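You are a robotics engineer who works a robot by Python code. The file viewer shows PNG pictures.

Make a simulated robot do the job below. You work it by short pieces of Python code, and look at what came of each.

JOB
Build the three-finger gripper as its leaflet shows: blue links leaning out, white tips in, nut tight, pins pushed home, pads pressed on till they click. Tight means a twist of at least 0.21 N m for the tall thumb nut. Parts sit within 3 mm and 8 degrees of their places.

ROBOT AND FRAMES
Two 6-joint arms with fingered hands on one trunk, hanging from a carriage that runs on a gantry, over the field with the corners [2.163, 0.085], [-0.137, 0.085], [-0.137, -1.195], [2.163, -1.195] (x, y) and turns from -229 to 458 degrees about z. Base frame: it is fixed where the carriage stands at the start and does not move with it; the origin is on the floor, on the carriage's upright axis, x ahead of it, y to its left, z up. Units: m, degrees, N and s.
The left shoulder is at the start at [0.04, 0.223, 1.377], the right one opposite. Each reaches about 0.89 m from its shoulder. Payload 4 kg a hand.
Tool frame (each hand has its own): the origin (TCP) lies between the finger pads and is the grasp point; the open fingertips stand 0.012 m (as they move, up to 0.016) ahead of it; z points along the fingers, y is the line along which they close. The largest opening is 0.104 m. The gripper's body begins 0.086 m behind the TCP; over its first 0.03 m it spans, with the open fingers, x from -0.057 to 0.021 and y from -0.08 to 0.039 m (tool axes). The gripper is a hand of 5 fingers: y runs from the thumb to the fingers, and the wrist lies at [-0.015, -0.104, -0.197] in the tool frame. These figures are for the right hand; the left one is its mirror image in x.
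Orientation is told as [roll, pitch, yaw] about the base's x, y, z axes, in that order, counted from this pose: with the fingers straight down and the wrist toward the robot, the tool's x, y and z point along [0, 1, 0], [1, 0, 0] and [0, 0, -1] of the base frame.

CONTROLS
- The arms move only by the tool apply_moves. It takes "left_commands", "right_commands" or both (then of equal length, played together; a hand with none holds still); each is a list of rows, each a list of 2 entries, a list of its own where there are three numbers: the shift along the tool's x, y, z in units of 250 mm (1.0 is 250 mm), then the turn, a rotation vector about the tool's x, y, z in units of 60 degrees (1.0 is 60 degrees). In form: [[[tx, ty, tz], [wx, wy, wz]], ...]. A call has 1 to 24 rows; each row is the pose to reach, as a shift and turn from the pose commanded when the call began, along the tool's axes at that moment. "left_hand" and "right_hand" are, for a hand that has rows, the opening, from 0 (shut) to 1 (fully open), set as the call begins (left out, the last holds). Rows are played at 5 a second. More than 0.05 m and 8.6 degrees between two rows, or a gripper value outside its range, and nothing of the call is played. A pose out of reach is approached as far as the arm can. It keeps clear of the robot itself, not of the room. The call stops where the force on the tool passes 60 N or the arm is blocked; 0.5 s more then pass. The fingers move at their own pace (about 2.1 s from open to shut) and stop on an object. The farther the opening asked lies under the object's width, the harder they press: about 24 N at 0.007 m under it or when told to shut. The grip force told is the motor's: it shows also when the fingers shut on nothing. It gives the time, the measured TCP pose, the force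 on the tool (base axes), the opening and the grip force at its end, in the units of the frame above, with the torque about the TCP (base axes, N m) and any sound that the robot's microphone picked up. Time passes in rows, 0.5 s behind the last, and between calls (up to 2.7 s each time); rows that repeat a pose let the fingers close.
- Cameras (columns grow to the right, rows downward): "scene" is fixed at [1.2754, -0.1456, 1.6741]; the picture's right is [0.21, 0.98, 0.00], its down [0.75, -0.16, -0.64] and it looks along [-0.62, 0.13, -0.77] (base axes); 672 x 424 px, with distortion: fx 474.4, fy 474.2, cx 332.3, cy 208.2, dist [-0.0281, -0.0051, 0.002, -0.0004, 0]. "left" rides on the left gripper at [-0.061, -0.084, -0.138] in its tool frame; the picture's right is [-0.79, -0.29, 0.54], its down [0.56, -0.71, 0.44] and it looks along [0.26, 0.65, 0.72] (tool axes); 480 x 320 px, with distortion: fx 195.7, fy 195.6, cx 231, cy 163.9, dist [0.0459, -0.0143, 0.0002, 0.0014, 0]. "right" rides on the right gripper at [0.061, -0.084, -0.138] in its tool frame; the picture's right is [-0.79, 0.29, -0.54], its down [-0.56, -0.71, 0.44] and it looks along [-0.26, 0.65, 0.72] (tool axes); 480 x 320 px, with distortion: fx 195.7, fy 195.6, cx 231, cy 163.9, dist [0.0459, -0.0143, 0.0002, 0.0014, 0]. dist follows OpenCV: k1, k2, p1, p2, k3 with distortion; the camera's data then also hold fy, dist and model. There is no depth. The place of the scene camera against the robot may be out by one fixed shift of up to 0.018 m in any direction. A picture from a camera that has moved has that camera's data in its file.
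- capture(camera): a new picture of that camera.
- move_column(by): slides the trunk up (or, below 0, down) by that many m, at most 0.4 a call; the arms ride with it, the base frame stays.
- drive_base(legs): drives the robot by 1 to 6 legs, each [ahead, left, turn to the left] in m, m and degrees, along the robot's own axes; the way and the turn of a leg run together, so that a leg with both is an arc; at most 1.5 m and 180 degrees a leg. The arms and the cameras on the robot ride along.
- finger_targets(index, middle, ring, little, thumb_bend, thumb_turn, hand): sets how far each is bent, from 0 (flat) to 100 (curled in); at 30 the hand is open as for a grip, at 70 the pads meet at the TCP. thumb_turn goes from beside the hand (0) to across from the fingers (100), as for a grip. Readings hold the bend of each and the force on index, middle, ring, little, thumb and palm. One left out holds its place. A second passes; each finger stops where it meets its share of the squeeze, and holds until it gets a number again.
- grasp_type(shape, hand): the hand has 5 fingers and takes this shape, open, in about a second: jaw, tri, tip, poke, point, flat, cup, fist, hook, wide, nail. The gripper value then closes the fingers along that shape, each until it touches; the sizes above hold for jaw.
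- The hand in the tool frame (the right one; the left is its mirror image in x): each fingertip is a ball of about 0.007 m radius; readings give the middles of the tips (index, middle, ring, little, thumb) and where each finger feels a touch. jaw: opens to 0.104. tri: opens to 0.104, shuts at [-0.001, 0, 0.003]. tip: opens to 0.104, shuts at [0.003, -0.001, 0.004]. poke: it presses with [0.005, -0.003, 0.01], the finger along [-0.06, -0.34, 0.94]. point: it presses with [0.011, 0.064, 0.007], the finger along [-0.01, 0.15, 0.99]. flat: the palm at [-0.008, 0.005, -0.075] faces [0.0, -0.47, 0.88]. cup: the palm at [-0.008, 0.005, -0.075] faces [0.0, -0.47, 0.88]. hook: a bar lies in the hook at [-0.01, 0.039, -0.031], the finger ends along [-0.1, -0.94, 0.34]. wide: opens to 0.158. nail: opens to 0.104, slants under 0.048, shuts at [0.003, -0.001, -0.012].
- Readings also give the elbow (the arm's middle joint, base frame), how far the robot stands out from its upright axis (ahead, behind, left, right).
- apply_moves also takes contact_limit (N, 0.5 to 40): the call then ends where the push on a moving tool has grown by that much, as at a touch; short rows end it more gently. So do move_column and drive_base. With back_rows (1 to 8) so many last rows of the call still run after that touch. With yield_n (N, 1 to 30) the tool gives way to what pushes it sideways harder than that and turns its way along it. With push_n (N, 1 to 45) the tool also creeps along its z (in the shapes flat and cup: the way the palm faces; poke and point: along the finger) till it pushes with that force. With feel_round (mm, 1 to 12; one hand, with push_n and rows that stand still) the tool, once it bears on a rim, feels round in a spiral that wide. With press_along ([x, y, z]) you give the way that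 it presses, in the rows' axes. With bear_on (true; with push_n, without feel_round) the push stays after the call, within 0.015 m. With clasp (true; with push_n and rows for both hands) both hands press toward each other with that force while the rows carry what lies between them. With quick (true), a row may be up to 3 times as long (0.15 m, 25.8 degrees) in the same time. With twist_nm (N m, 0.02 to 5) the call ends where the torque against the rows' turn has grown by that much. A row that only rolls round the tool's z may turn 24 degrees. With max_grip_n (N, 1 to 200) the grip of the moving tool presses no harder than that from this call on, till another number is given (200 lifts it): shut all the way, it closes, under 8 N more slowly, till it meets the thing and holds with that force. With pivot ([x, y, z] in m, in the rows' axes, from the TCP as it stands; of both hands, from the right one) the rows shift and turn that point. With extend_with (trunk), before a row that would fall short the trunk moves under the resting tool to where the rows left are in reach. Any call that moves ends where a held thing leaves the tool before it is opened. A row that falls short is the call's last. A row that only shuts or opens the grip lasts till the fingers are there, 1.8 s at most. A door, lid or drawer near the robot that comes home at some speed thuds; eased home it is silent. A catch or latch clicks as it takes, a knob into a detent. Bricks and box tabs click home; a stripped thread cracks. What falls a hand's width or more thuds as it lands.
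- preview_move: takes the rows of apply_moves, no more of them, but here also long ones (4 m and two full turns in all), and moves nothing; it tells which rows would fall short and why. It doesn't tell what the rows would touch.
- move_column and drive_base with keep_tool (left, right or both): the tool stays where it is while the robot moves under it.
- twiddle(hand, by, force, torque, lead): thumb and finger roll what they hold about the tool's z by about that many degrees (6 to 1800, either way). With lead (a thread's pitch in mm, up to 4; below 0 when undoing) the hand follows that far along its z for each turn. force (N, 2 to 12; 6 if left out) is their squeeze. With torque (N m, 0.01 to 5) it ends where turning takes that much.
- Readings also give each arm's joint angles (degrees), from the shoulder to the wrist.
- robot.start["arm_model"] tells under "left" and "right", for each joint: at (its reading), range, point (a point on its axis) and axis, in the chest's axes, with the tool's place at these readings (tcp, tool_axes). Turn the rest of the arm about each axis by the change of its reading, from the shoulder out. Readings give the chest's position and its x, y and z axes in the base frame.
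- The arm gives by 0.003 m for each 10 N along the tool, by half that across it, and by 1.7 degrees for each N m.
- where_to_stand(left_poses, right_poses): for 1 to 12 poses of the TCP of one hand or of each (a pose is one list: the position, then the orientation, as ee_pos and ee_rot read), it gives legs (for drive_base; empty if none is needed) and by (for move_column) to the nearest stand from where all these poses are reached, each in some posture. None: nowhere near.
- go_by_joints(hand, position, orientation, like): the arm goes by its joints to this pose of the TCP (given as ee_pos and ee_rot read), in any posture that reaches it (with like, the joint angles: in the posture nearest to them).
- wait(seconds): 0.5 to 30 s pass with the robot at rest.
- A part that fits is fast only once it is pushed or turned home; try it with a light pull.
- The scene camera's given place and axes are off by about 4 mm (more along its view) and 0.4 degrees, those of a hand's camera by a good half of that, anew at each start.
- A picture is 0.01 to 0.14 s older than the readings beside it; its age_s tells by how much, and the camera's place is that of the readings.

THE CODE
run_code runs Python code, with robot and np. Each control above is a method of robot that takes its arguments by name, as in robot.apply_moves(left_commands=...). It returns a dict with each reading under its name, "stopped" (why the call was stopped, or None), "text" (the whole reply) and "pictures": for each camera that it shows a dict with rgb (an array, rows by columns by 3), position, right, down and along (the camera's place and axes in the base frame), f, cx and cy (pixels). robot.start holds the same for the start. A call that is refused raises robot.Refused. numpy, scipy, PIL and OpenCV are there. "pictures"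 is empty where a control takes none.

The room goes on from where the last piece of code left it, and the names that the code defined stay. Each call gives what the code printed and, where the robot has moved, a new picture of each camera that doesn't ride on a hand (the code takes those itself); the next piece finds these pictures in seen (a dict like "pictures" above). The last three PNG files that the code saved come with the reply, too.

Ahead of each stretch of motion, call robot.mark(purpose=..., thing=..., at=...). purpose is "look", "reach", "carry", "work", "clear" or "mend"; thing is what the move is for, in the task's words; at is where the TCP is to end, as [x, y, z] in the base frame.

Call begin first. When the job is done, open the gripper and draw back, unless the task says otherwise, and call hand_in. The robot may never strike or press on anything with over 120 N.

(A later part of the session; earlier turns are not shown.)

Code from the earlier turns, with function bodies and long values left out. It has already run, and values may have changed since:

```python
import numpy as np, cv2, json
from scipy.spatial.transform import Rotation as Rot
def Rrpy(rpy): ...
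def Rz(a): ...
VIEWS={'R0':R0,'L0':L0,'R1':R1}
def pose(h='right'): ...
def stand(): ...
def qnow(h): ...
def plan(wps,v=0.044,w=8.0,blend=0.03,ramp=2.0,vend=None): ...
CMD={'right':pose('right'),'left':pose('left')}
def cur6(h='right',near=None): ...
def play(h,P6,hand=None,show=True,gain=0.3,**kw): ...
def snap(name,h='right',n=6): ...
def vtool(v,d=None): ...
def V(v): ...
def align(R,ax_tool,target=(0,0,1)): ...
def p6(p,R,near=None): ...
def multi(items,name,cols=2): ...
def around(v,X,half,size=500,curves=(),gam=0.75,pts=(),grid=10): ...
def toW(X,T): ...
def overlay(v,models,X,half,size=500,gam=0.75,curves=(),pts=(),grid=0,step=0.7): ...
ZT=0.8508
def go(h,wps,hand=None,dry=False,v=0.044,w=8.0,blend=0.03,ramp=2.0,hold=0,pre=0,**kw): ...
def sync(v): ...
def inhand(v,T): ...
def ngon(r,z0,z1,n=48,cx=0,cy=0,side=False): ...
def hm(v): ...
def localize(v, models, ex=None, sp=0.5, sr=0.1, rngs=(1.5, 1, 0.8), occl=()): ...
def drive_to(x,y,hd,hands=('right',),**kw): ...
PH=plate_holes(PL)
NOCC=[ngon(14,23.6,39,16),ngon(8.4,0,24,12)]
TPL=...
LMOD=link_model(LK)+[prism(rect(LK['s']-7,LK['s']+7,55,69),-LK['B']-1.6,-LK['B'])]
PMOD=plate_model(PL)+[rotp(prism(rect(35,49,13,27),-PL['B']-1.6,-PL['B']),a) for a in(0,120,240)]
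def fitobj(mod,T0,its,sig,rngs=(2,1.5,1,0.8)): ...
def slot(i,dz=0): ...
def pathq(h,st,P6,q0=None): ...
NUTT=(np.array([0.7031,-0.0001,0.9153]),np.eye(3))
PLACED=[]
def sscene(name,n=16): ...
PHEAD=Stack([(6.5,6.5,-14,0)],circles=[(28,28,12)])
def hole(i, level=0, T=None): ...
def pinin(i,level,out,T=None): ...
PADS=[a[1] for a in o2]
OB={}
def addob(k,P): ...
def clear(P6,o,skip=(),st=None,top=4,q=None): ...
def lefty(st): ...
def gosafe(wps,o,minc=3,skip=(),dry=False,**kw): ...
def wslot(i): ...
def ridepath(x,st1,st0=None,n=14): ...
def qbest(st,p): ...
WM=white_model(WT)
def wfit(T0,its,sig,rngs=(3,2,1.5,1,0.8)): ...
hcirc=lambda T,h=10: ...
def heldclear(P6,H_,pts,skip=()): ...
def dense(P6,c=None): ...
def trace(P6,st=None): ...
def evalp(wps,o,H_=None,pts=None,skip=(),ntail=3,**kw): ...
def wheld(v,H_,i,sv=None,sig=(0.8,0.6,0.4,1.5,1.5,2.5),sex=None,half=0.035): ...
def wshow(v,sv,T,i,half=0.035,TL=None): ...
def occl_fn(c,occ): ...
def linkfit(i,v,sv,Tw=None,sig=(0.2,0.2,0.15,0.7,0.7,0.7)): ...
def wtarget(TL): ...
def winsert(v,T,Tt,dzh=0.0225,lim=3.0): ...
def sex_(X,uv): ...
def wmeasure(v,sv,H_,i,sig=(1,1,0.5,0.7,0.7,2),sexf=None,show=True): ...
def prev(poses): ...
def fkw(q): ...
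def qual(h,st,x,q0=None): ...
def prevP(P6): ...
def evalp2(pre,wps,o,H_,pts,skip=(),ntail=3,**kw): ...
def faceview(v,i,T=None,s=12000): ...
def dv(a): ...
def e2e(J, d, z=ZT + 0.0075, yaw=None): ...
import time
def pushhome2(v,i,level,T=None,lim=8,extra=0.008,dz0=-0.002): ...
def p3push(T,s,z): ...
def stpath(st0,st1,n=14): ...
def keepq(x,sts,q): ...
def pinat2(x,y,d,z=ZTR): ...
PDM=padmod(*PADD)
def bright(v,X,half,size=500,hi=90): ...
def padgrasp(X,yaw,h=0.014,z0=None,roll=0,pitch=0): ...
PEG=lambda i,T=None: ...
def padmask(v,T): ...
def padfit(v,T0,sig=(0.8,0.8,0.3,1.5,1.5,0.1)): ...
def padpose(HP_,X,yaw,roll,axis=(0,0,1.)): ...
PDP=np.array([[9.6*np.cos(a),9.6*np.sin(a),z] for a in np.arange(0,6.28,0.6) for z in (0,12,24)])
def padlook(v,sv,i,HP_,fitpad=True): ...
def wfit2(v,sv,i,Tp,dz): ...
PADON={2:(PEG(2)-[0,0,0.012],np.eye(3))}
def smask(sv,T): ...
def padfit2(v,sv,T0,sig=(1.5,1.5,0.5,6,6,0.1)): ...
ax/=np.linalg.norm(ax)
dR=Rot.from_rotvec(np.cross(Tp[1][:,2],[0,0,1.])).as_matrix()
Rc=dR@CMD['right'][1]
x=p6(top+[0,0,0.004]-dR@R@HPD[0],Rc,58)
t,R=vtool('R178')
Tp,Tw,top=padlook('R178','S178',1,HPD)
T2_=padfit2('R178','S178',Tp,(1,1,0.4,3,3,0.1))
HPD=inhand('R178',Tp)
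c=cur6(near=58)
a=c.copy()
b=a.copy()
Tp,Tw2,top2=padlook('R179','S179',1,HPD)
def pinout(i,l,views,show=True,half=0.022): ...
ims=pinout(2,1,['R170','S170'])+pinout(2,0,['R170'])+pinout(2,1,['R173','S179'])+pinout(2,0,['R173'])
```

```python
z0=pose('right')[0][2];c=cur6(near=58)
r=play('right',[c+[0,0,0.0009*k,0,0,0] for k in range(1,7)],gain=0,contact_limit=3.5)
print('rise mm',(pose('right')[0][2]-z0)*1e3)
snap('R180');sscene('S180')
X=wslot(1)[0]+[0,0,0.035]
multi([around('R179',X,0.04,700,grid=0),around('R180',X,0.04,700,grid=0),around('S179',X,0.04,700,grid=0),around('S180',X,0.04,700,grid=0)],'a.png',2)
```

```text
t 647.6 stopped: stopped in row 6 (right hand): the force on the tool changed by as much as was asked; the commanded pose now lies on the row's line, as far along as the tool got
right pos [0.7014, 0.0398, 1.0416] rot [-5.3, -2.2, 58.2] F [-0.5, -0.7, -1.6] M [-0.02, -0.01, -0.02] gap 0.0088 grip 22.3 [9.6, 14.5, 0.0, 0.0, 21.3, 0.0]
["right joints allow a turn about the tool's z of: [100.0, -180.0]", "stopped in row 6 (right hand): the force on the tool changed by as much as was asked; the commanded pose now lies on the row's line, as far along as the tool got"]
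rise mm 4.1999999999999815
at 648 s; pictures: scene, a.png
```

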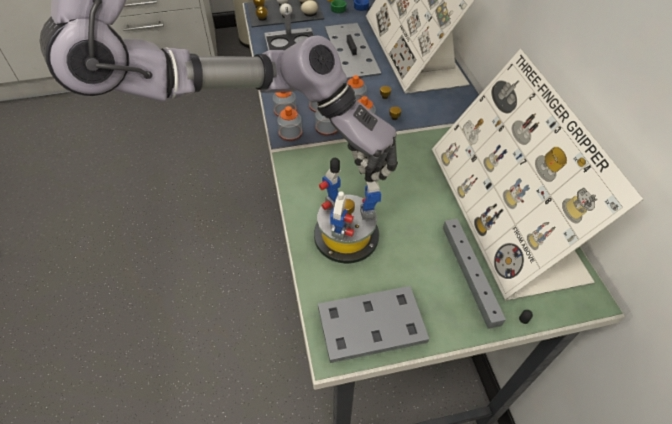

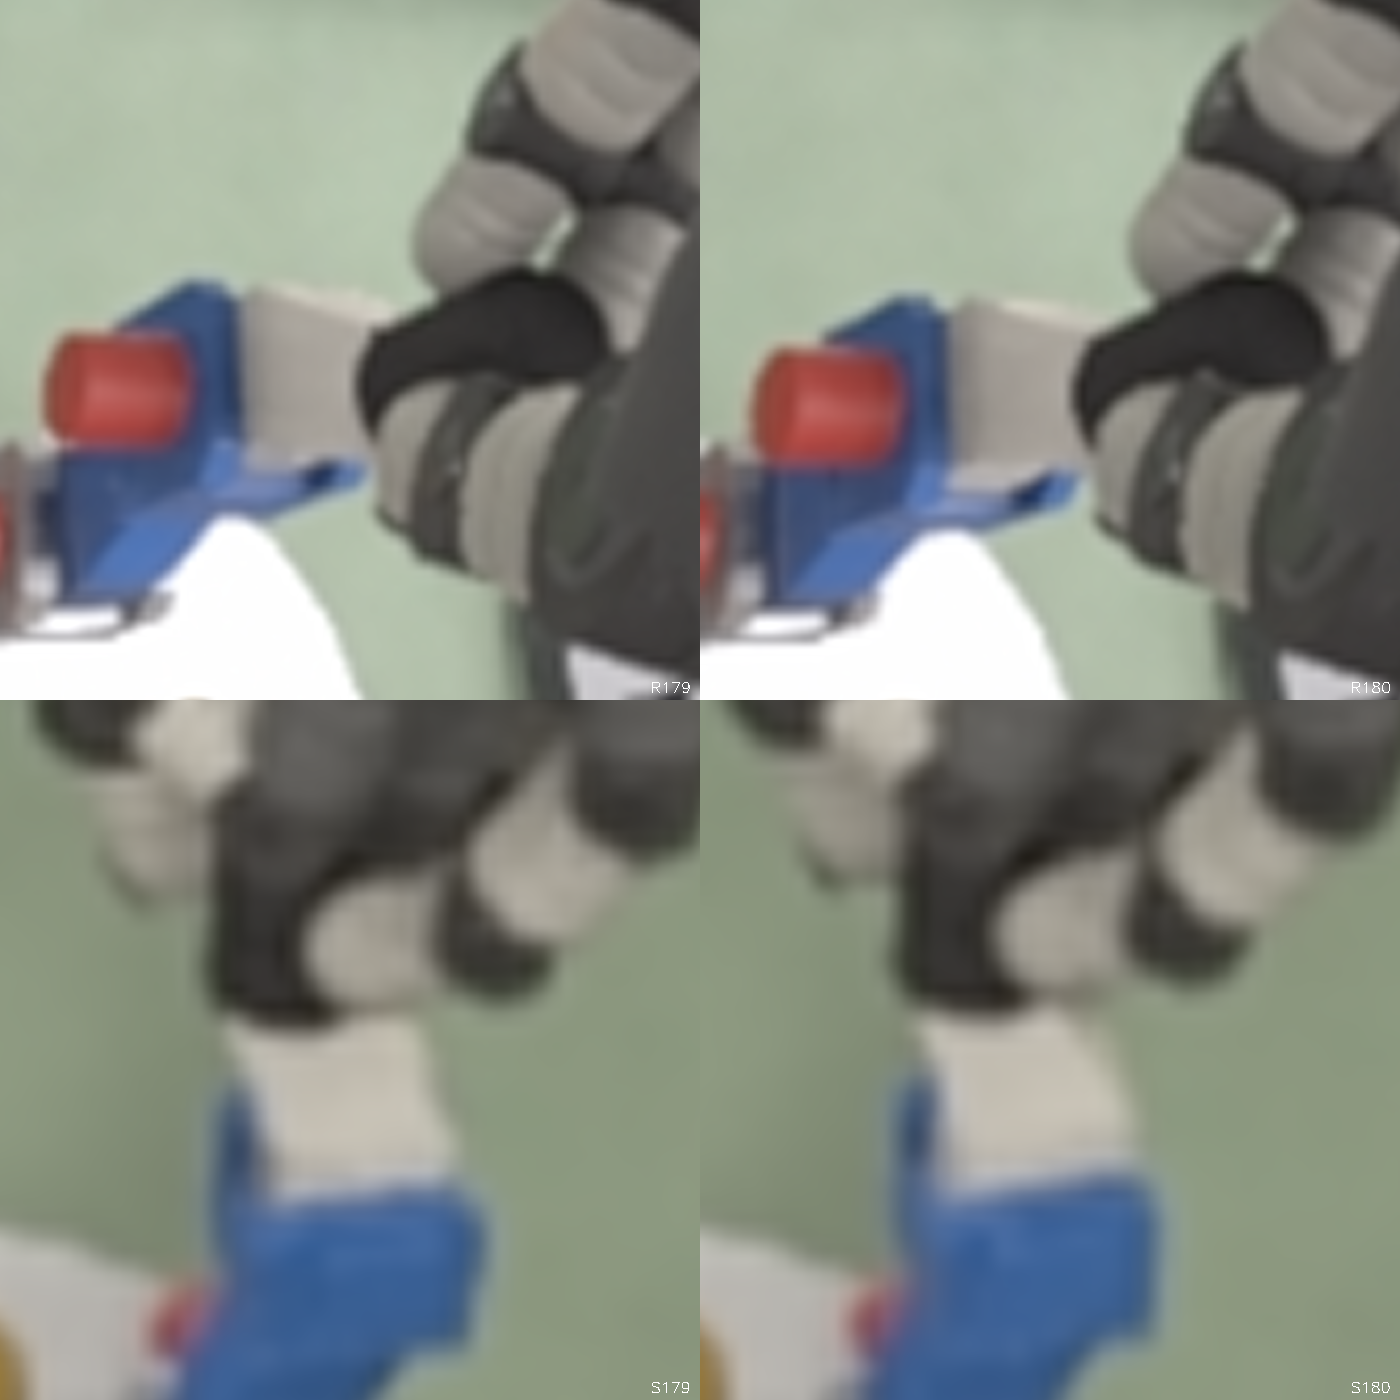

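```python
c=cur6(near=58)
robot.mark(purpose='clear',thing='pad',at=[float(c[0]),float(c[1]),float(c[2]+0.035)])
r=play('right',[c+np.r_[np.array([0.0005,0.0005,-0.0045])*k,0,0,0] for k in (0.45,0.85,1.0)],gain=0)
r=play('right',[cur6(near=58)]*2,hand=0.33,gain=0)
c=cur6(near=58);w1=c.copy();w1[2]+=0.042
r=play('right',plan([c,w1],0.018,8,0.02,1));snap('R181');sscene('S181')
PADON[1]=(PEG(1)-[0,0,0.012],np.eye(3));addob('padon1',toW(PDP,PADON[1]));OB.pop('pad1');PLACED.append(([ngon(10,0,25,10)],PADON[1]))
for yaw in (60,75,90,100,110,120,130,160,180,200):
    x=padgrasp(PADS[2][0],yaw,0.013)
    print(yaw,[(a,float(b),c_) for a,b,c_,_ in clear(x,0.30,skip=('pad2',),top=3) if a!='table'])
```

```text
t 648.6 stopped: None
right pos [0.7033, 0.042, 1.0374] rot [-5.3, -2.2, 58.2] F [-0.5, -0.6, 2.7] M [-0.02, 0.03, -0.01] gap 0.0091 grip 20.8 [7.0, 10.9, 0.0, 0.0, 15.6, 0.0]
["right joints allow a turn about the tool's z of: [100.0, -180.0]"]
  meas-cmd mm [1.4 1.7 0.3]
t 650.1 stopped: None
right pos [0.7021, 0.042, 1.0383] rot [-5.3, -2.1, 58.2] F [1.0, -0.2, 0.3] M [0.01, -0.01, -0.03] gap 0.0351 grip 0.0 [0.1, 0.0, 0.1, 0.1, 0.0, 0.0]
["right joints allow a turn about the tool's z of: [100.0, -180.0]"]
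  meas-cmd mm [0.2 1.7 1.2]
t 651.2 stopped: None
right pos [0.7024, 0.0418, 1.0785] rot [-5.3, -2.1, 58.2] F [-1.3, 0.2, 0.2] M [-0.01, 0.01, 0.03] gap 0.0351 grip 0.0 [0.0, 0.1, 0.0, 0.0, 0.0, 0.0]
["right joints allow a turn about the tool's z of: [80.0, -180.0]"]
  meas-cmd mm [ 0.5  1.5 -0.6]
60 [('rack', 11.5, 'thumb'), ('leaflet', 24.7, 'thumb')]
75 [('rack', 8.3, 'thumb'), ('leaflet', 28.1, 'index')]
90 [('rack', 7.2, 'thumb'), ('leaflet', 19.6, 'index')]
100 [('rack', 7.3, 'thumb'), ('leaflet', 14.4, 'index')]
110 [('rack', 8.9, 'thumb'), ('leaflet', 9.7, 'index')]
120 [('leaflet', 5.6, 'index'), ('rack', 12.6, 'thumb')]
130 [('leaflet', 2.1, 'index'), ('rack', 17.3, 'thumb')]
160 [('leaflet', -3.2, 'middle'), ('rack', 33.4, 'thumb')]
180 [('leaflet', -5.8, 'middle'), ('rack', 28.9, 'index')]
200 [('leaflet', -0.6, 'palm'), ('rack', 19.3, 'index')]
at 651 s; pictures: scene
```

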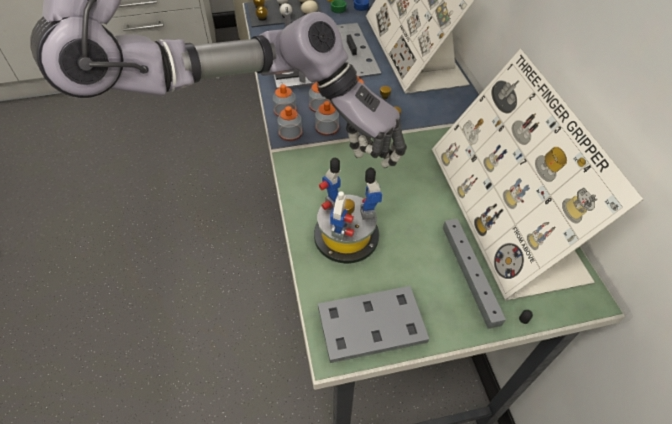

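```python
t0=time.time();res=[]
for x in np.arange(0.45,0.91,0.05):
  for y in np.arange(-0.3,0.01,0.05):
    for hd in range(30,141,10):
        st=(x,y,hd,1.61)
        if lefty(st)>0.42: continue
        sh=np.array([x,y])+(Rz(hd)@[0.04,-0.223,0])[:2]
        if np.linalg.norm(sh-[0.93,0.2])>0.55: continue
        for yg in (55,105):
            a=qbest(st,padgrasp(PADS[2][0],yg,0.013))
            if a<8: continue
            for yp in (yg-50,yg,yg+50):
                b=qbest(st,np.r_[PEG(0)[:2],1.05,0,0,yp])
                res.append((min(a,b),round(x,2),round(y,2),hd,yg,yp,a,b))
res.sort(key=lambda a:-a[0])
for a in res[:25]: print(a)
print(time.time()-t0)
```

```text
(9, np.float64(0.6), np.float64(-0.2), 100, 105, 155, 9, 10)
(-10, np.float64(0.6), np.float64(-0.2), 120, 55, 105, 10, -10)
(-16, np.float64(0.6), np.float64(-0.2), 110, 55, 105, 8, -16)
(-18, np.float64(0.65), np.float64(-0.25), 130, 55, 105, 14, -18)
(-20, np.float64(0.65), np.float64(-0.25), 140, 55, 105, 13, -20)
(-20, np.float64(0.65), np.float64(-0.2), 100, 105, 155, 8, -20)
(-21, np.float64(0.5), np.float64(-0.15), 110, 105, 55, 8, -21)
(-24, np.float64(0.7), np.float64(-0.3), 140, 55, 5, 11, -24)
(-25, np.float64(0.7), np.float64(-0.3), 140, 55, 105, 11, -25)
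(-27, np.float64(0.6), np.float64(-0.2), 100, 105, 105, 9, -27)
(-37, np.float64(0.65), np.float64(-0.2), 130, 55, 105, 16, -37)
(-41, np.float64(0.6), np.float64(-0.15), 110, 55, 105, 11, -41)
(-44, np.float64(0.7), np.float64(-0.25), 140, 55, 105, 18, -44)
(-46, np.float64(0.65), np.float64(-0.25), 120, 55, 105, 10, -46)
(-48, np.float64(0.75), np.float64(-0.3), 140, 55, 105, 13, -48)
(-51, np.float64(0.7), np.float64(-0.2), 140, 55, 105, 22, -51)
(-53, np.float64(0.6), np.float64(-0.2), 130, 55, 105, 10, -53)
(-55, np.float64(0.65), np.float64(-0.2), 140, 55, 105, 16, -55)
(-59, np.float64(0.5), np.float64(-0.15), 110, 105, 155, 8, -59)
(-60, np.float64(0.7), np.float64(-0.3), 140, 55, 55, 11, -60)
(-61, np.float64(0.6), np.float64(-0.2), 130, 55, 55, 10, -61)
(-61, np.float64(0.65), np.float64(-0.25), 140, 55, 5, 13, -61)
(-61, np.float64(0.75), np.float64(-0.3), 140, 55, 5, 13, -61)
(-64, np.float64(0.6), np.float64(-0.2), 140, 55, 55, 8, -64)
(-66, np.float64(0.5), np.float64(-0.15), 110, 105, 105, 8, -66)
29.675980806350708
at 651 s; pictures: none, as the robot has not moved
```

```python
t0=time.time();res=[]
for z in (1.61,1.56):
 for x in np.arange(0.55,0.91,0.05):
  for y in np.arange(-0.35,-0.09,0.05):
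    for hd in range(90,151,10):
        st=(x,y,hd,z)
        if lefty(st)>0.42: continue
        sh=np.array([x,y])+(Rz(hd)@[0.04,-0.223,0])[:2]
        if np.linalg.norm(sh-[0.93,0.2])>0.55: continue
        A=[(qbest(st,padgrasp(PADS[2][0],yg,0.013)),yg) for yg in (55,110)]
        if max(A)[0]<9: continue
        B=[(qbest(st,np.r_[PEG(0)[:2],1.05,0,0,yp]),yp) for yp in (hd+45,hd+70,hd+95)]
        res.append((min(max(A)[0],max(B)[0]),round(x,2),round(y,2),hd,z,A,B))
res.sort(key=lambda a:-a[0])
for a in res[:20]: print(a)
print(time.time()-t0)
```

```text
(20, np.float64(0.9), np.float64(-0.35), 150, 1.56, [(23, 55), (1, 110)], [(17, 195), (20, 220), (11, 245)])
(19, np.float64(0.85), np.float64(-0.35), 140, 1.56, [(19, 55), (3, 110)], [(9, 185), (19, 210), (8, 235)])
(17, np.float64(0.75), np.float64(-0.25), 140, 1.61, [(20, 55), (-27, 110)], [(3, 185), (16, 210), (17, 235)])
(17, np.float64(0.8), np.float64(-0.3), 150, 1.61, [(17, 55), (-35, 110)], [(17, 195), (18, 220), (22, 245)])
(17, np.float64(0.85), np.float64(-0.3), 150, 1.61, [(17, 55), (-124, 110)], [(13, 195), (22, 220), (18, 245)])
(17, np.float64(0.85), np.float64(-0.35), 150, 1.56, [(24, 55), (-6, 110)], [(13, 195), (16, 220), (17, 245)])
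(16, np.float64(0.7), np.float64(-0.25), 130, 1.61, [(16, 55), (-8, 110)], [(8, 175), (15, 200), (18, 225)])
(16, np.float64(0.7), np.float64(-0.25), 140, 1.61, [(18, 55), (-5, 110)], [(10, 185), (14, 210), (16, 235)])
(16, np.float64(0.75), np.float64(-0.25), 150, 1.61, [(21, 55), (-15, 110)], [(12, 195), (14, 220), (16, 245)])
(16, np.float64(0.8), np.float64(-0.25), 150, 1.61, [(23, 55), (-123, 110)], [(2, 195), (16, 220), (16, 245)])
(16, np.float64(0.75), np.float64(-0.35), 140, 1.56, [(21, 55), (-5, 110)], [(10, 185), (12, 210), (16, 235)])
(16, np.float64(0.8), np.float64(-0.35), 150, 1.56, [(24, 55), (-11, 110)], [(10, 195), (12, 220), (16, 245)])
(15, np.float64(0.65), np.float64(-0.2), 120, 1.61, [(16, 55), (-3, 110)], [(2, 165), (14, 190), (15, 215)])
(15, np.float64(0.75), np.float64(-0.3), 150, 1.61, [(15, 55), (-10, 110)], [(14, 195), (16, 220), (19, 245)])
(15, np.float64(0.7), np.float64(-0.35), 130, 1.56, [(15, 55), (2, 110)], [(10, 175), (12, 200), (16, 225)])
(15, np.float64(0.75), np.float64(-0.35), 130, 1.56, [(16, 55), (4, 110)], [(12, 175), (15, 200), (13, 225)])
(15, np.float64(0.8), np.float64(-0.35), 140, 1.56, [(21, 55), (-1, 110)], [(12, 185), (15, 210), (14, 235)])
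(14, np.float64(0.65), np.float64(-0.25), 130, 1.61, [(14, 55), (-7, 110)], [(10, 175), (14, 200), (16, 225)])
(14, np.float64(0.65), np.float64(-0.2), 130, 1.61, [(16, 55), (-12, 110)], [(5, 175), (10, 200), (14, 225)])
(14, np.float64(0.7), np.float64(-0.25), 150, 1.61, [(18, 55), (-22, 110)], [(4, 195), (9, 220), (14, 245)])
37.7639696598053
at 651 s; pictures: none, as the robot has not moved
```

```python
sync('R181');c=cur6(near=58);stB2=stand()
g=padgrasp(PADS[2][0],58,0.0135,roll=-6);hov=g.copy();hov[2]+=0.028
for stC in [(0.66,-0.2,122,1.61),(0.68,-0.19,118,1.61),(0.66,-0.17,115,1.61),(0.7,-0.2,125,1.61)]:
    RP=ridepath(c,stC);w=hov.copy();w[2]+=0.05;w[:2]+=[-0.003,-0.005]
    P6=plan([RP[-1],w,hov,g],0.04,8,0.03,2)
    xe=np.r_[PEG(0)[:2],1.085,-6,0,58];back=ridepath(xe,stC,stB2)[::-1]
    P7=plan([g,w,back[0]],0.036,8,0.03,2)
    print(stC,round(lefty(stC),2),RP[-1].round(3),clear(RP,0.33,top=1),pathq('right',stC,np.r_[P6,P7],qnow('right')),qbest(stC,g),clear(dense(P6),0.30,skip=('pad2',),st=stC,top=3),back[0].round(3),clear(back,0.15,top=1),qbest(stB2,np.r_[PEG(0)[:2],1.04,-6,0,58]))
```

```text
(0.66, -0.2, 122, 1.61) 0.22 [ 0.885  0.238  1.079 -5.542 -2.012 77.163] [('padon1', np.float64(24.6), 'thumb', 1)] (14, 12) 18 [('table', np.float64(10.9), 'index', 28), ('rack', np.float64(13.4), 'thumb', 28), ('leaflet', np.float64(23.0), 'thumb', 28)] [ 0.939  0.188  1.085 -6.     0.    77.032] [('wslot0', np.float64(43.0), 'index', 13)] 19
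(0.68, -0.19, 118, 1.61) 0.26 [ 0.935  0.231  1.079 -5.542 -2.012 73.163] [('padon1', np.float64(24.6), 'thumb', 1)] (14, 11) 19 [('table', np.float64(10.9), 'index', 28), ('rack', np.float64(13.4), 'thumb', 28), ('leaflet', np.float64(23.0), 'thumb', 28)] [ 0.985  0.178  1.085 -6.     0.    73.032] [('wslot0', np.float64(43.0), 'index', 13)] 19
(0.66, -0.17, 115, 1.61) 0.31 [ 0.936  0.237  1.079 -5.542 -2.012 70.163] [('padon1', np.float64(24.6), 'thumb', 1)] (14, 11) 19 [('table', np.float64(10.9), 'index', 28), ('rack', np.float64(13.4), 'thumb', 28), ('leaflet', np.float64(23.0), 'thumb', 28)] [ 0.984  0.181  1.085 -6.     0.    70.032] [('wslot0', np.float64(43.0), 'index', 13)] 19
(0.7, -0.2, 125, 1.61) 0.19 [ 0.902  0.249  1.079 -5.542 -2.012 80.163] [('padon1', np.float64(24.7), 'thumb', 1)] (14, 11) 20 [('table', np.float64(10.9), 'index', 28), ('rack', np.float64(13.4), 'thumb', 28), ('leaflet', np.float64(23.0), 'thumb', 28)] [ 0.958  0.202  1.085 -6.     0.    80.032] [('wslot0', np.float64(43.0), 'index', 13)] 19
at 651 s; pictures: none, as the robot has not moved
```

```python
stC=(0.665,-0.19,121,1.61)
robot.mark(purpose='reach',thing='pad',at=[float(x_) for x_ in g[:3]])
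r=drive_to(*stC[:3]);CMD['right']=(pose('right')[0],CMD['right'][1])
w=hov.copy();w[2]+=0.05;w[:2]+=[-0.003,-0.005]
P6=gosafe([w,hov],0.30,dry=True,v=0.04);assert prevP(np.r_[P6,[g]])
r=gosafe([w,hov],0.30,v=0.04,hand=0.31,minc=8)
snap('R182');sscene('S182')
TP=fitobj(PDM,PADS[2],[('R182',1,hm('R182'))],(3,3,.1,.2,.2,.1),rngs=(3,2,1.5,1));print(TP[0]*1e3)
multi([overlay('R182',[(PDM,TP)],TP[0]+[0,0,0.012],0.04,750),around('R182',TP[0],0.09,750,grid=0)],'a.png',2)
```

```text
t 653.5 stopped: None
right pos [0.8966, 0.2436, 1.0786] rot [-5.4, -2.1, 76.2] F [0.0, 0.8, -0.2] M [0.0, 0.05, -0.05] gap 0.0351 grip 0.0 [0.1, 0.0, 0.0, 0.0, 0.0, 0.0]
stand [  0.664   -0.1902 120.8714   1.6101] [array([-0.7,  0.6, -0.3])]
clear [('pad2', 14.6, 'index', 6), ('rack', 25.3, 'thumb', 6), ('leaflet', 31.1, 'thumb', 6), ('table', 38.9, 'index', 6)]
rows 7 ik err 0.0mm margin 30 maxdq 10 elbow z 1.28 qend [-16.  15.  63. -33. -42.  90.]
preview: every row is in reach
clear [('pad2', 14.6, 'index', 6), ('rack', 25.3, 'thumb', 6), ('leaflet', 31.1, 'thumb', 6), ('table', 38.9, 'index', 6)]
rows 7 ik err 0.0mm margin 30 maxdq 10 elbow z 1.28 qend [-16.  15.  63. -33. -42.  90.]
t 655.4 stopped: None
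right pos [0.9555, 0.2828, 0.8977] rot [-5.5, -0.1, 58.1] F [-0.3, 1.3, -0.6] M [0.01, -0.01, 0.0] gap 0.0316 grip 0.1 [0.0, 0.1, 0.0, 0.0, 0.0, 0.0]
["right joints allow a turn about the tool's z of: [100.0, -40.0]"]
  meas-cmd mm [-0.5  0.9  1.6]
n/med [(41, 0.12)]
fit [-1.05 -1.63  0.   -0.01  0.   -0.  ] [0.25 0.17 0.1  0.2  0.2  0.1 ]
[957.30948575 280.00554681 850.80009625]
at 655 s; pictures: scene, a.png
```

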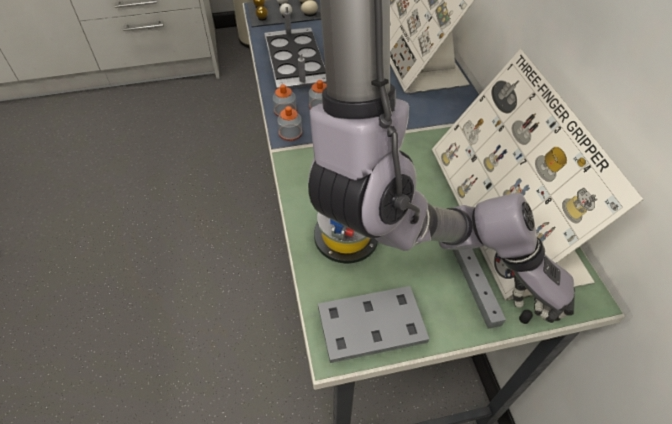

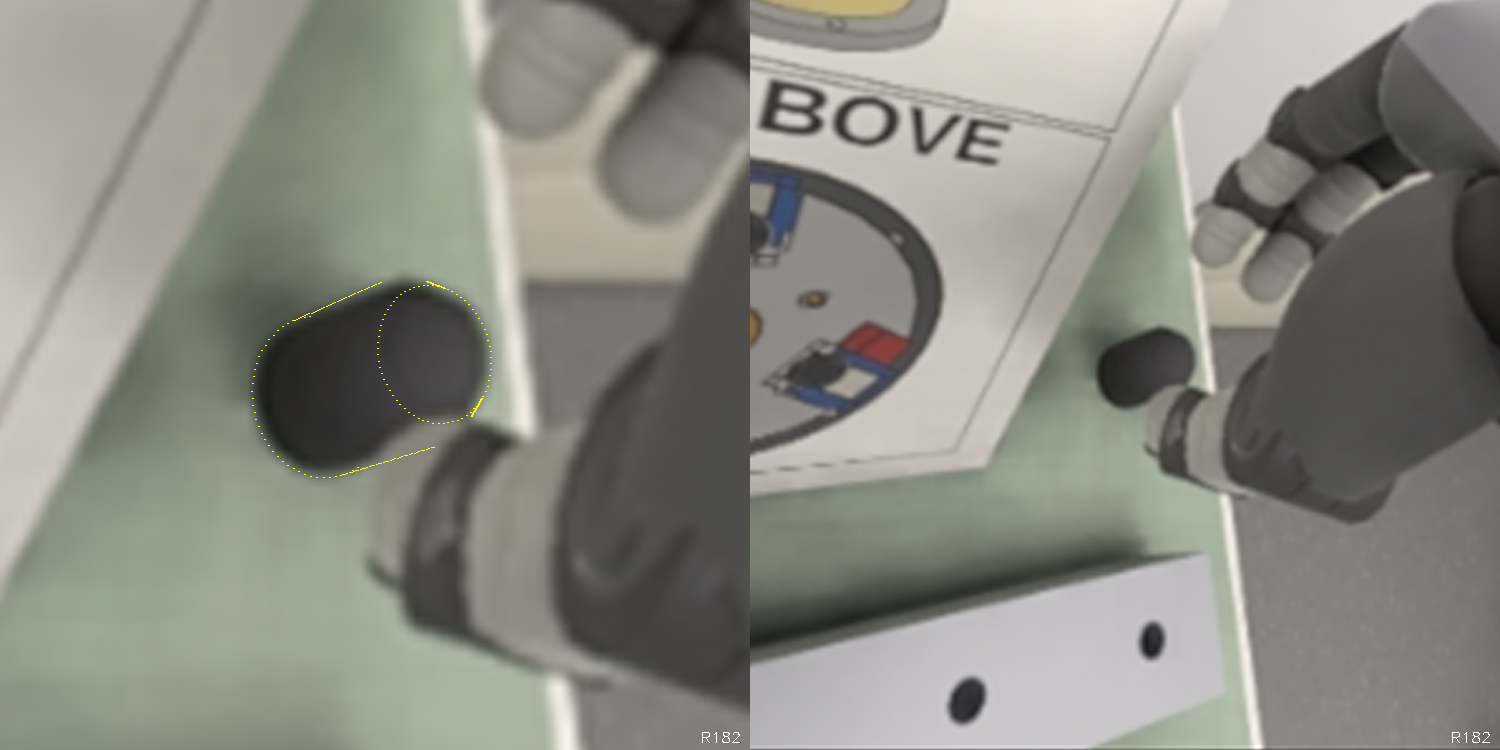

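```python
sync('R182');g=padgrasp(TP[0],58,0.0135,roll=-6);g1=g.copy();g1[2]+=0.019
r=gosafe([g1,g],0.31,skip=('pad2',),v=0.01,ramp=1,blend=0.005)
snap('R183')
TP=fitobj(PDM,TP,[('R183',1,hm('R183'))],(2,2,.1,.2,.2,.1),rngs=(2,1.5,1))
t,R=vtool('R183');e=R.T@(TP[0]+[0,0,0.0135]-t);print('pad axis at grip height in tool',(e*1e3).round(2))
assert np.abs(e-[-0.0017,0,0.004]).max()<0.004
sync('R183');c=cur6(near=58);c[:3]+=Rrpy(c[3:])@(e-np.array([-0.0016,0.0,0.004]))*0.9
r=play('right',[c]*7,hand=0,max_grip_n=22,gain=0);print(np.array(r['right_fingertips'])[[0,1,4]]*1e3)
snap('R184');t,R=vtool('R184');tp=np.array(VIEWS['R184']['tips'])
Xc=t+R@np.array([-0.0017,tp[4][1]+0.0143,0.004]);T0=(np.r_[Xc[:2],ZT],np.eye(3))
TPg=padfit('R184',T0,(1.5,1.5,.3,2,2,.1));HPD=inhand('R184',TPg);print(TPg[0]*1e3,HPD[0]*1e3)
multi([overlay('R184',[(PDM,TPg)],TP[0]+[0,0,0.012],0.03,700),around('R184',TP[0]+[0,0,0.012],0.03,700,grid=0)],'a.png',2)
```

```text
clear [('table', 10.9, 'index', 3), ('rack', 11.7, 'thumb', 3), ('leaflet', 22.8, 'thumb', 3)]
rows 4 ik err 0.0mm margin 37 maxdq 4 elbow z 1.28 qend [-12.  14.  53. -39. -37.  96.]
t 656.6 stopped: None
right pos [0.954, 0.2806, 0.8671] rot [-5.5, -0.1, 58.1] F [-0.1, -0.1, -0.7] M [0.0, 0.0, -0.01] gap 0.0316 grip 0.0 [0.1, 0.0, 0.0, 0.0, 0.0, 0.0]
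["right joints allow a turn about the tool's z of: [70.0, -30.0]"]
  meas-cmd mm [-1.   0.3 -1. ]
n/med [(27, 0.02)]
fit [-0.35 -0.23 -0.   -0.    0.    0.  ] [0.29 0.2  0.1  0.2  0.2  0.1 ]
pad axis at grip height in tool [-1.87  0.75  3.2 ]
t 658.5 stopped: None
right pos [0.9558, 0.28, 0.8674] rot [-5.6, -0.1, 58.1] F [0.0, -0.6, 0.7] M [0.04, 0.01, 0.01] gap 0.0117 grip 21.8 [9.9, 11.2, 0.0, 0.1, 19.4, 0.0]
["right joints allow a turn about the tool's z of: [70.0, -30.0]"]
  meas-cmd mm [ 0.6 -0.8 -0.6]
[[  6.4  14.    3.7]
 [ -9.6  14.6   3.4]
 [ -0.2 -11.5   2.1]]
n/med [(27, 0.18)]
fit [ 0.52 -0.18  0.02 -0.91  0.23 -0.  ] [0.62 0.42 0.3  1.33 1.74 0.1 ]
[959.1836123  281.46464615 850.82347326] [-0.91692458  2.91583351 17.20614219]
at 658 s; pictures: scene, a.png
```

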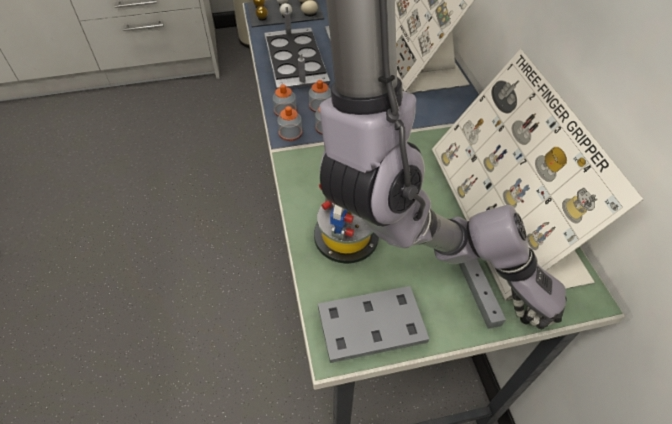

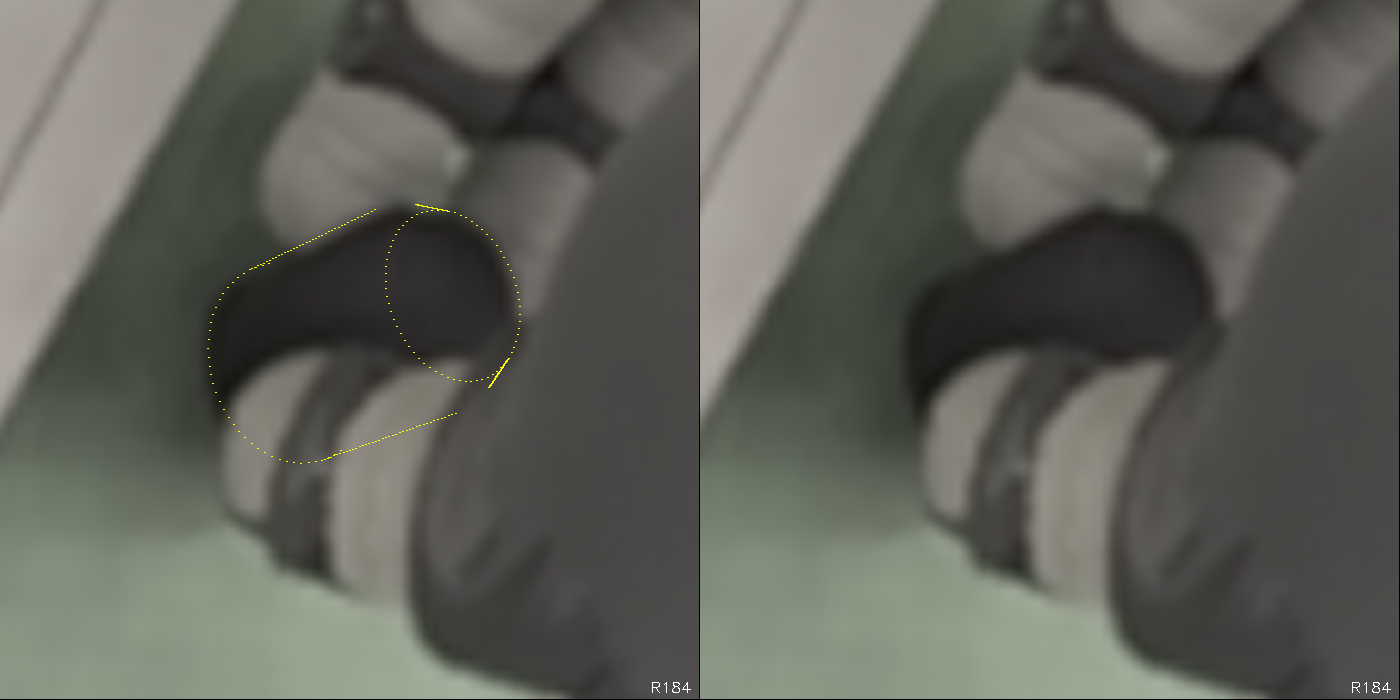

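```python
robot.mark(purpose='carry',thing='pad',at=[float(x_) for x_ in PEG(0)+[0,0,0.022]])
xe=padpose(HPD,PEG(0)+[0,0,0.028],58,-6);back=ridepath(xe,stand(),stB2)[::-1]
c=cur6(near=58);w1=c.copy();w1[2]+=0.05
P6=plan([c,w1,back[0]],0.036,8,0.03,2.5)
cl=clear(dense(np.r_[P6[1:],back]),0.15,skip=('pad2',));hc=heldclear(dense(np.r_[P6[1:],back]),HPD,PDP,skip=('pad2',));print(back[0].round(3),cl,hc,pathq('right',stand(),P6,qnow('right')))
assert prevP(P6) and cl[0][1]>8 and hc[0]>10
r=play('right',P6);print(np.array(r['right_fingertips'])[[0,1,4]]*1e3)
snap('R185');t,R=vtool('R185')
T1=padfit2('R185',None,(t+R@HPD[0],R@HPD[1]),(1,1,0.4,4,4,0.1));HPD=inhand('R185',T1);print(HPD[0]*1e3,np.degrees(T1[1][:2,2]))
assert r['right_finger_force']>10
r=drive_to(*stB2[:3]);CMD['right']=(pose('right')[0],CMD['right'][1])
snap('R186');sscene('S186')
Tp,Tw,top=padlook('R186','S186',0,HPD)
```

```text
[ 0.947  0.188  1.076 -5.445 -0.916 75.904] [('wslot0', np.float64(33.3), 'thumb', 81), ('rack', np.float64(33.7), 'thumb', 0), ('leaflet', np.float64(33.8), 'thumb', 0), ('table', np.float64(47.3), 'index', 0)] (np.float64(27.0), 'wslot0', 83) (15, 11)
preview: every row is in reach
t 660.8 stopped: None
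right pos [0.9477, 0.1872, 1.0763] rot [-5.1, -1.1, 76.0] F [-0.1, -0.2, -0.5] M [0.01, -0.02, -0.03] gap 0.0116 grip 22.2 [10.0, 12.1, 0.0, 0.0, 19.4, 0.0]
["right joints allow a turn about the tool's z of: [90.0, -220.0]"]
  meas-cmd mm [ 0.9 -1.2  0.6]
[[  7.3  13.6   3.7]
 [ -9.6  14.6   3.4]
 [ -0.2 -11.5   2.1]]
n/med [(28, 0.16)]
fit [ 0.1  -0.3  -0.   -1.05  0.14  0.  ] [0.59 0.56 0.39 1.87 2.24 0.1 ]
n/med [(27, 0.17)]
fit [-0.16 -0.16 -0.01 -0.32  0.37 -0.  ] [0.55 0.55 0.39 1.86 2.32 0.1 ]
[-0.97211283  2.4555044  17.21957508] [0.70252337 1.20369967]
t 663.1 stopped: None
right pos [0.7333, -0.0269, 1.0749] rot [-5.2, -1.1, 57.9] F [0.2, 0.3, -0.6] M [-0.01, -0.02, 0.0] gap 0.0116 grip 22.0 [10.7, 11.6, 0.0, 0.0, 19.3, 0.0]
stand [  0.3449  -0.2977 102.7855   1.6108] [array([ 0.9, -2.1, -2.4])]
n/med [(545, 0.26), (34, 0.2)]
R186 tool shift mm/deg [ 0.37  0.11  0.34  0.02 -0.04 -0.  ] sd [0.27 0.27 0.42 0.09 0.09 0.1 ]
n/med [(26, 0.12)]
fit [-0.15  0.04 -0.03  0.08 -0.07 -0.  ] [0.3  0.22 0.19 0.62 0.66 0.1 ]
n/med [(156, 0.23), (38, 0.26), (113, 0.38), (35, 0.45)]
fit [ 0.17 -0.18 -0.09 -0.22 -1.45  0.85] [0.3  0.3  0.31 0.41 0.41 0.88]
peg top [ 736.02  -22.68 1030.36] vs nominal [-1.47 -0.06 -0.34] pad bottom - peg top [ 0.65 -2.75 27.89] pad axis [0.9 0.9] peg axis [-1.5  0.2]
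at 663 s; pictures: scene, a.png
```

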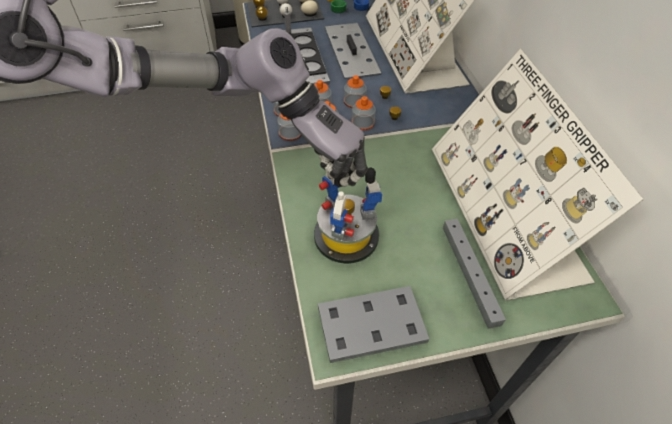

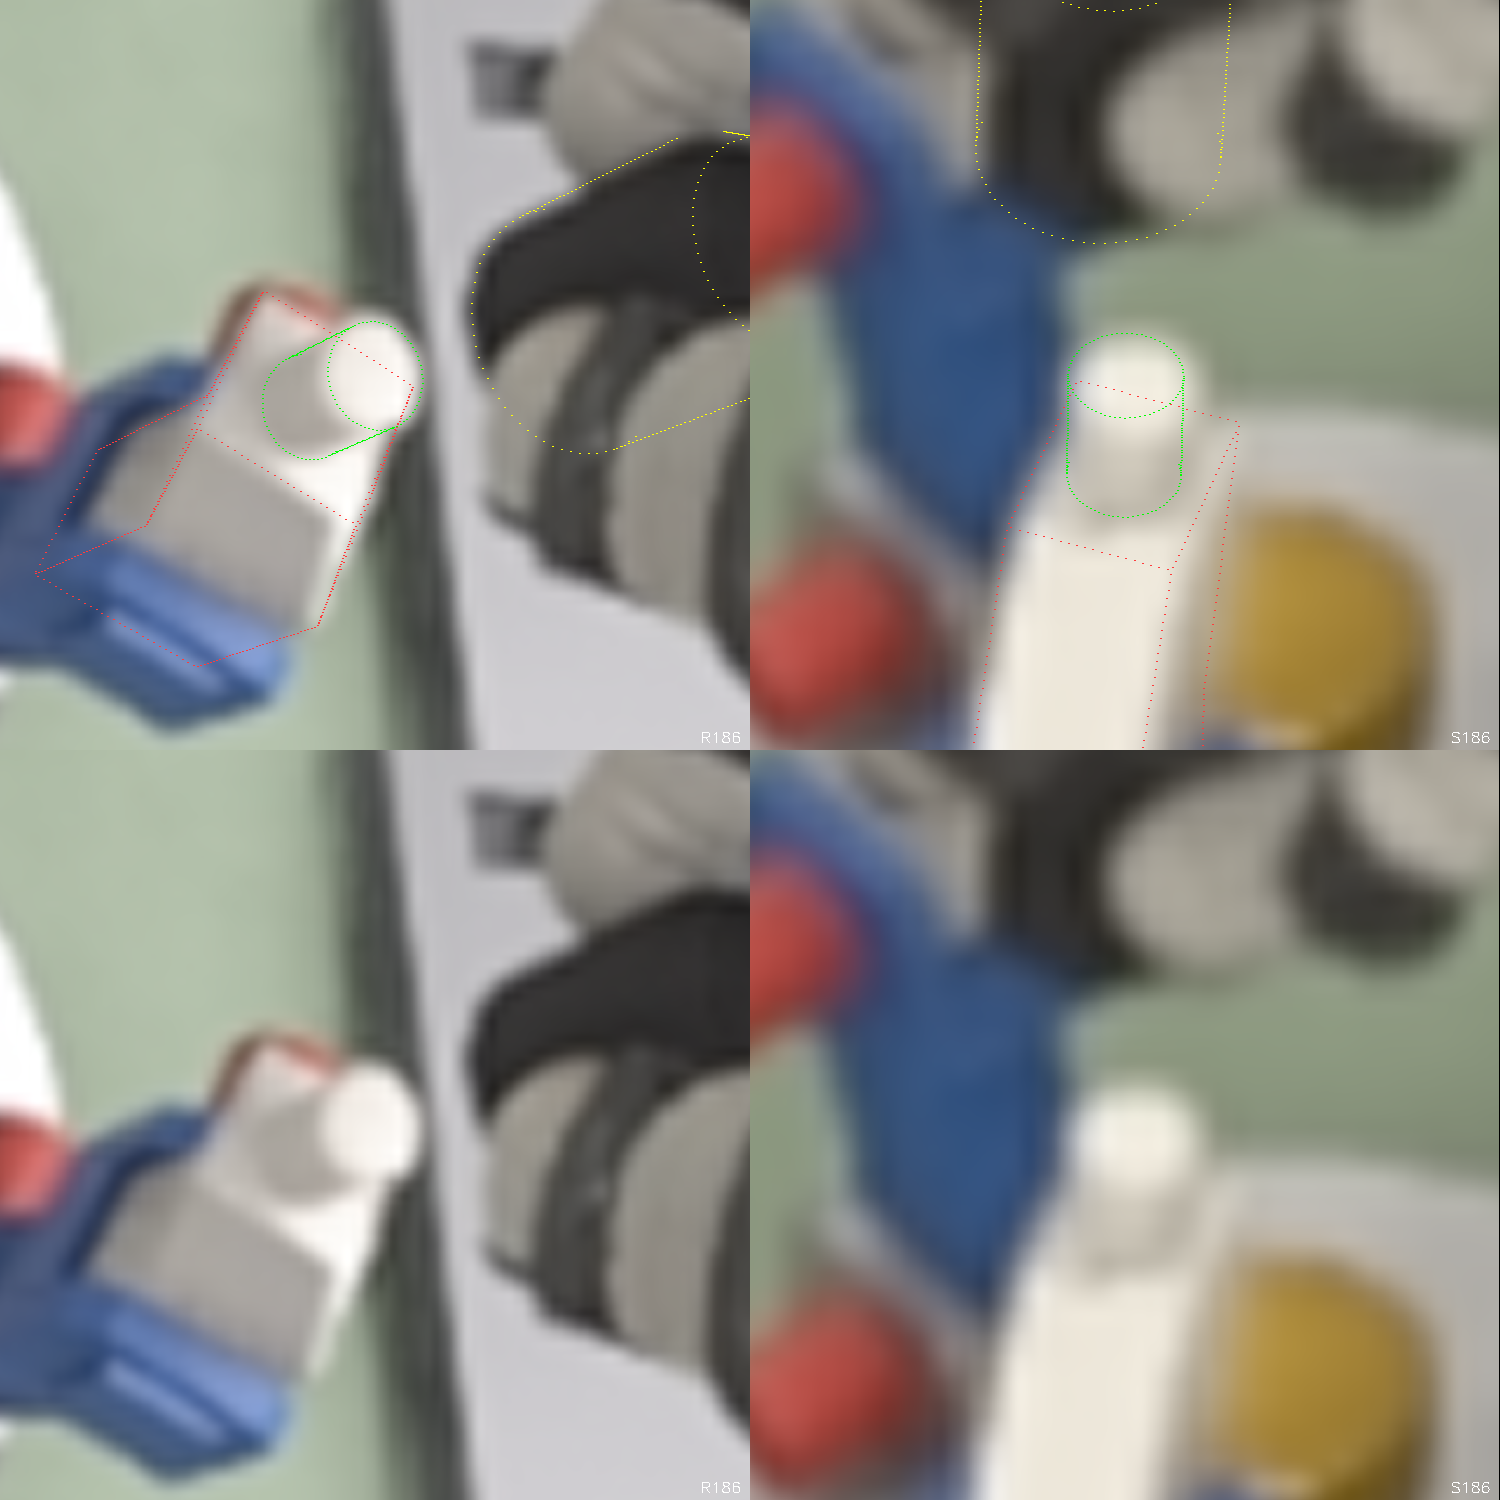

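```python
HPD=inhand('R186',Tp);sync('R186');t,R=vtool('R186');top0=top+[0,0.0003,0]
dR=Rot.from_rotvec(np.cross(Tp[1][:,2],[-0.005,0,1.])).as_matrix();Rc=dR@CMD['right'][1]
x=p6(top0+[0,0,0.004]-dR@R@HPD[0],Rc,58);xa=x.copy();xa[2]+=0.010
r=go('right',[xa,x],v=0.006,w=2,ramp=1,blend=0.004)
snap('R187');sscene('S187')
Tp,Tw,top=padlook('R187','S187',0,HPD);print('vs earlier peg',((Tp[0]-top0)*1e3).round(2))
```

```text
rows 5 ik err 0.0mm margin 15 maxdq 1 elbow z 1.37 qend [-48.  21. 112. -30. -51.  78.]
t 664.5 stopped: None
right pos [0.7312, -0.0234, 1.052] rot [-5.7, -2.1, 57.8] F [-0.4, -0.1, 0.0] M [0.01, -0.01, 0.02] gap 0.0113 grip 22.0 [10.4, 13.2, 0.0, 0.1, 20.6, 0.1]
["right joints allow a turn about the tool's z of: [100.0, -190.0]"]
  meas-cmd mm [-1.   0.3  0.7]
n/med [(510, 0.22), (32, 0.32)]
R187 tool shift mm/deg [-0.05 -0.33  0.23 -0.03  0.01  0.01] sd [0.24 0.25 0.38 0.09 0.09 0.09]
n/med [(28, 0.19)]
fit [ 0.08 -0.15  0.01 -0.01  0.03 -0.  ] [0.3  0.22 0.19 0.61 0.66 0.1 ]
n/med [(66, 0.35), (2, 0.73), (107, 0.19), (18, 0.2)]
fit [ 0.02 -0.02 -0.04 -0.49  0.05  0.51] [0.36 0.31 0.32 0.52 0.51 0.9 ]
peg top [ 737.51  -22.17 1030.61] vs nominal [ 0.02  0.44 -0.1 ] pad bottom - peg top [-2.52 -0.42  4.05] pad axis [0.  0.2] peg axis [0.  0.5]
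vs earlier peg [-1.03 -0.22  4.29]
at 664 s; pictures: scene, a.png
```

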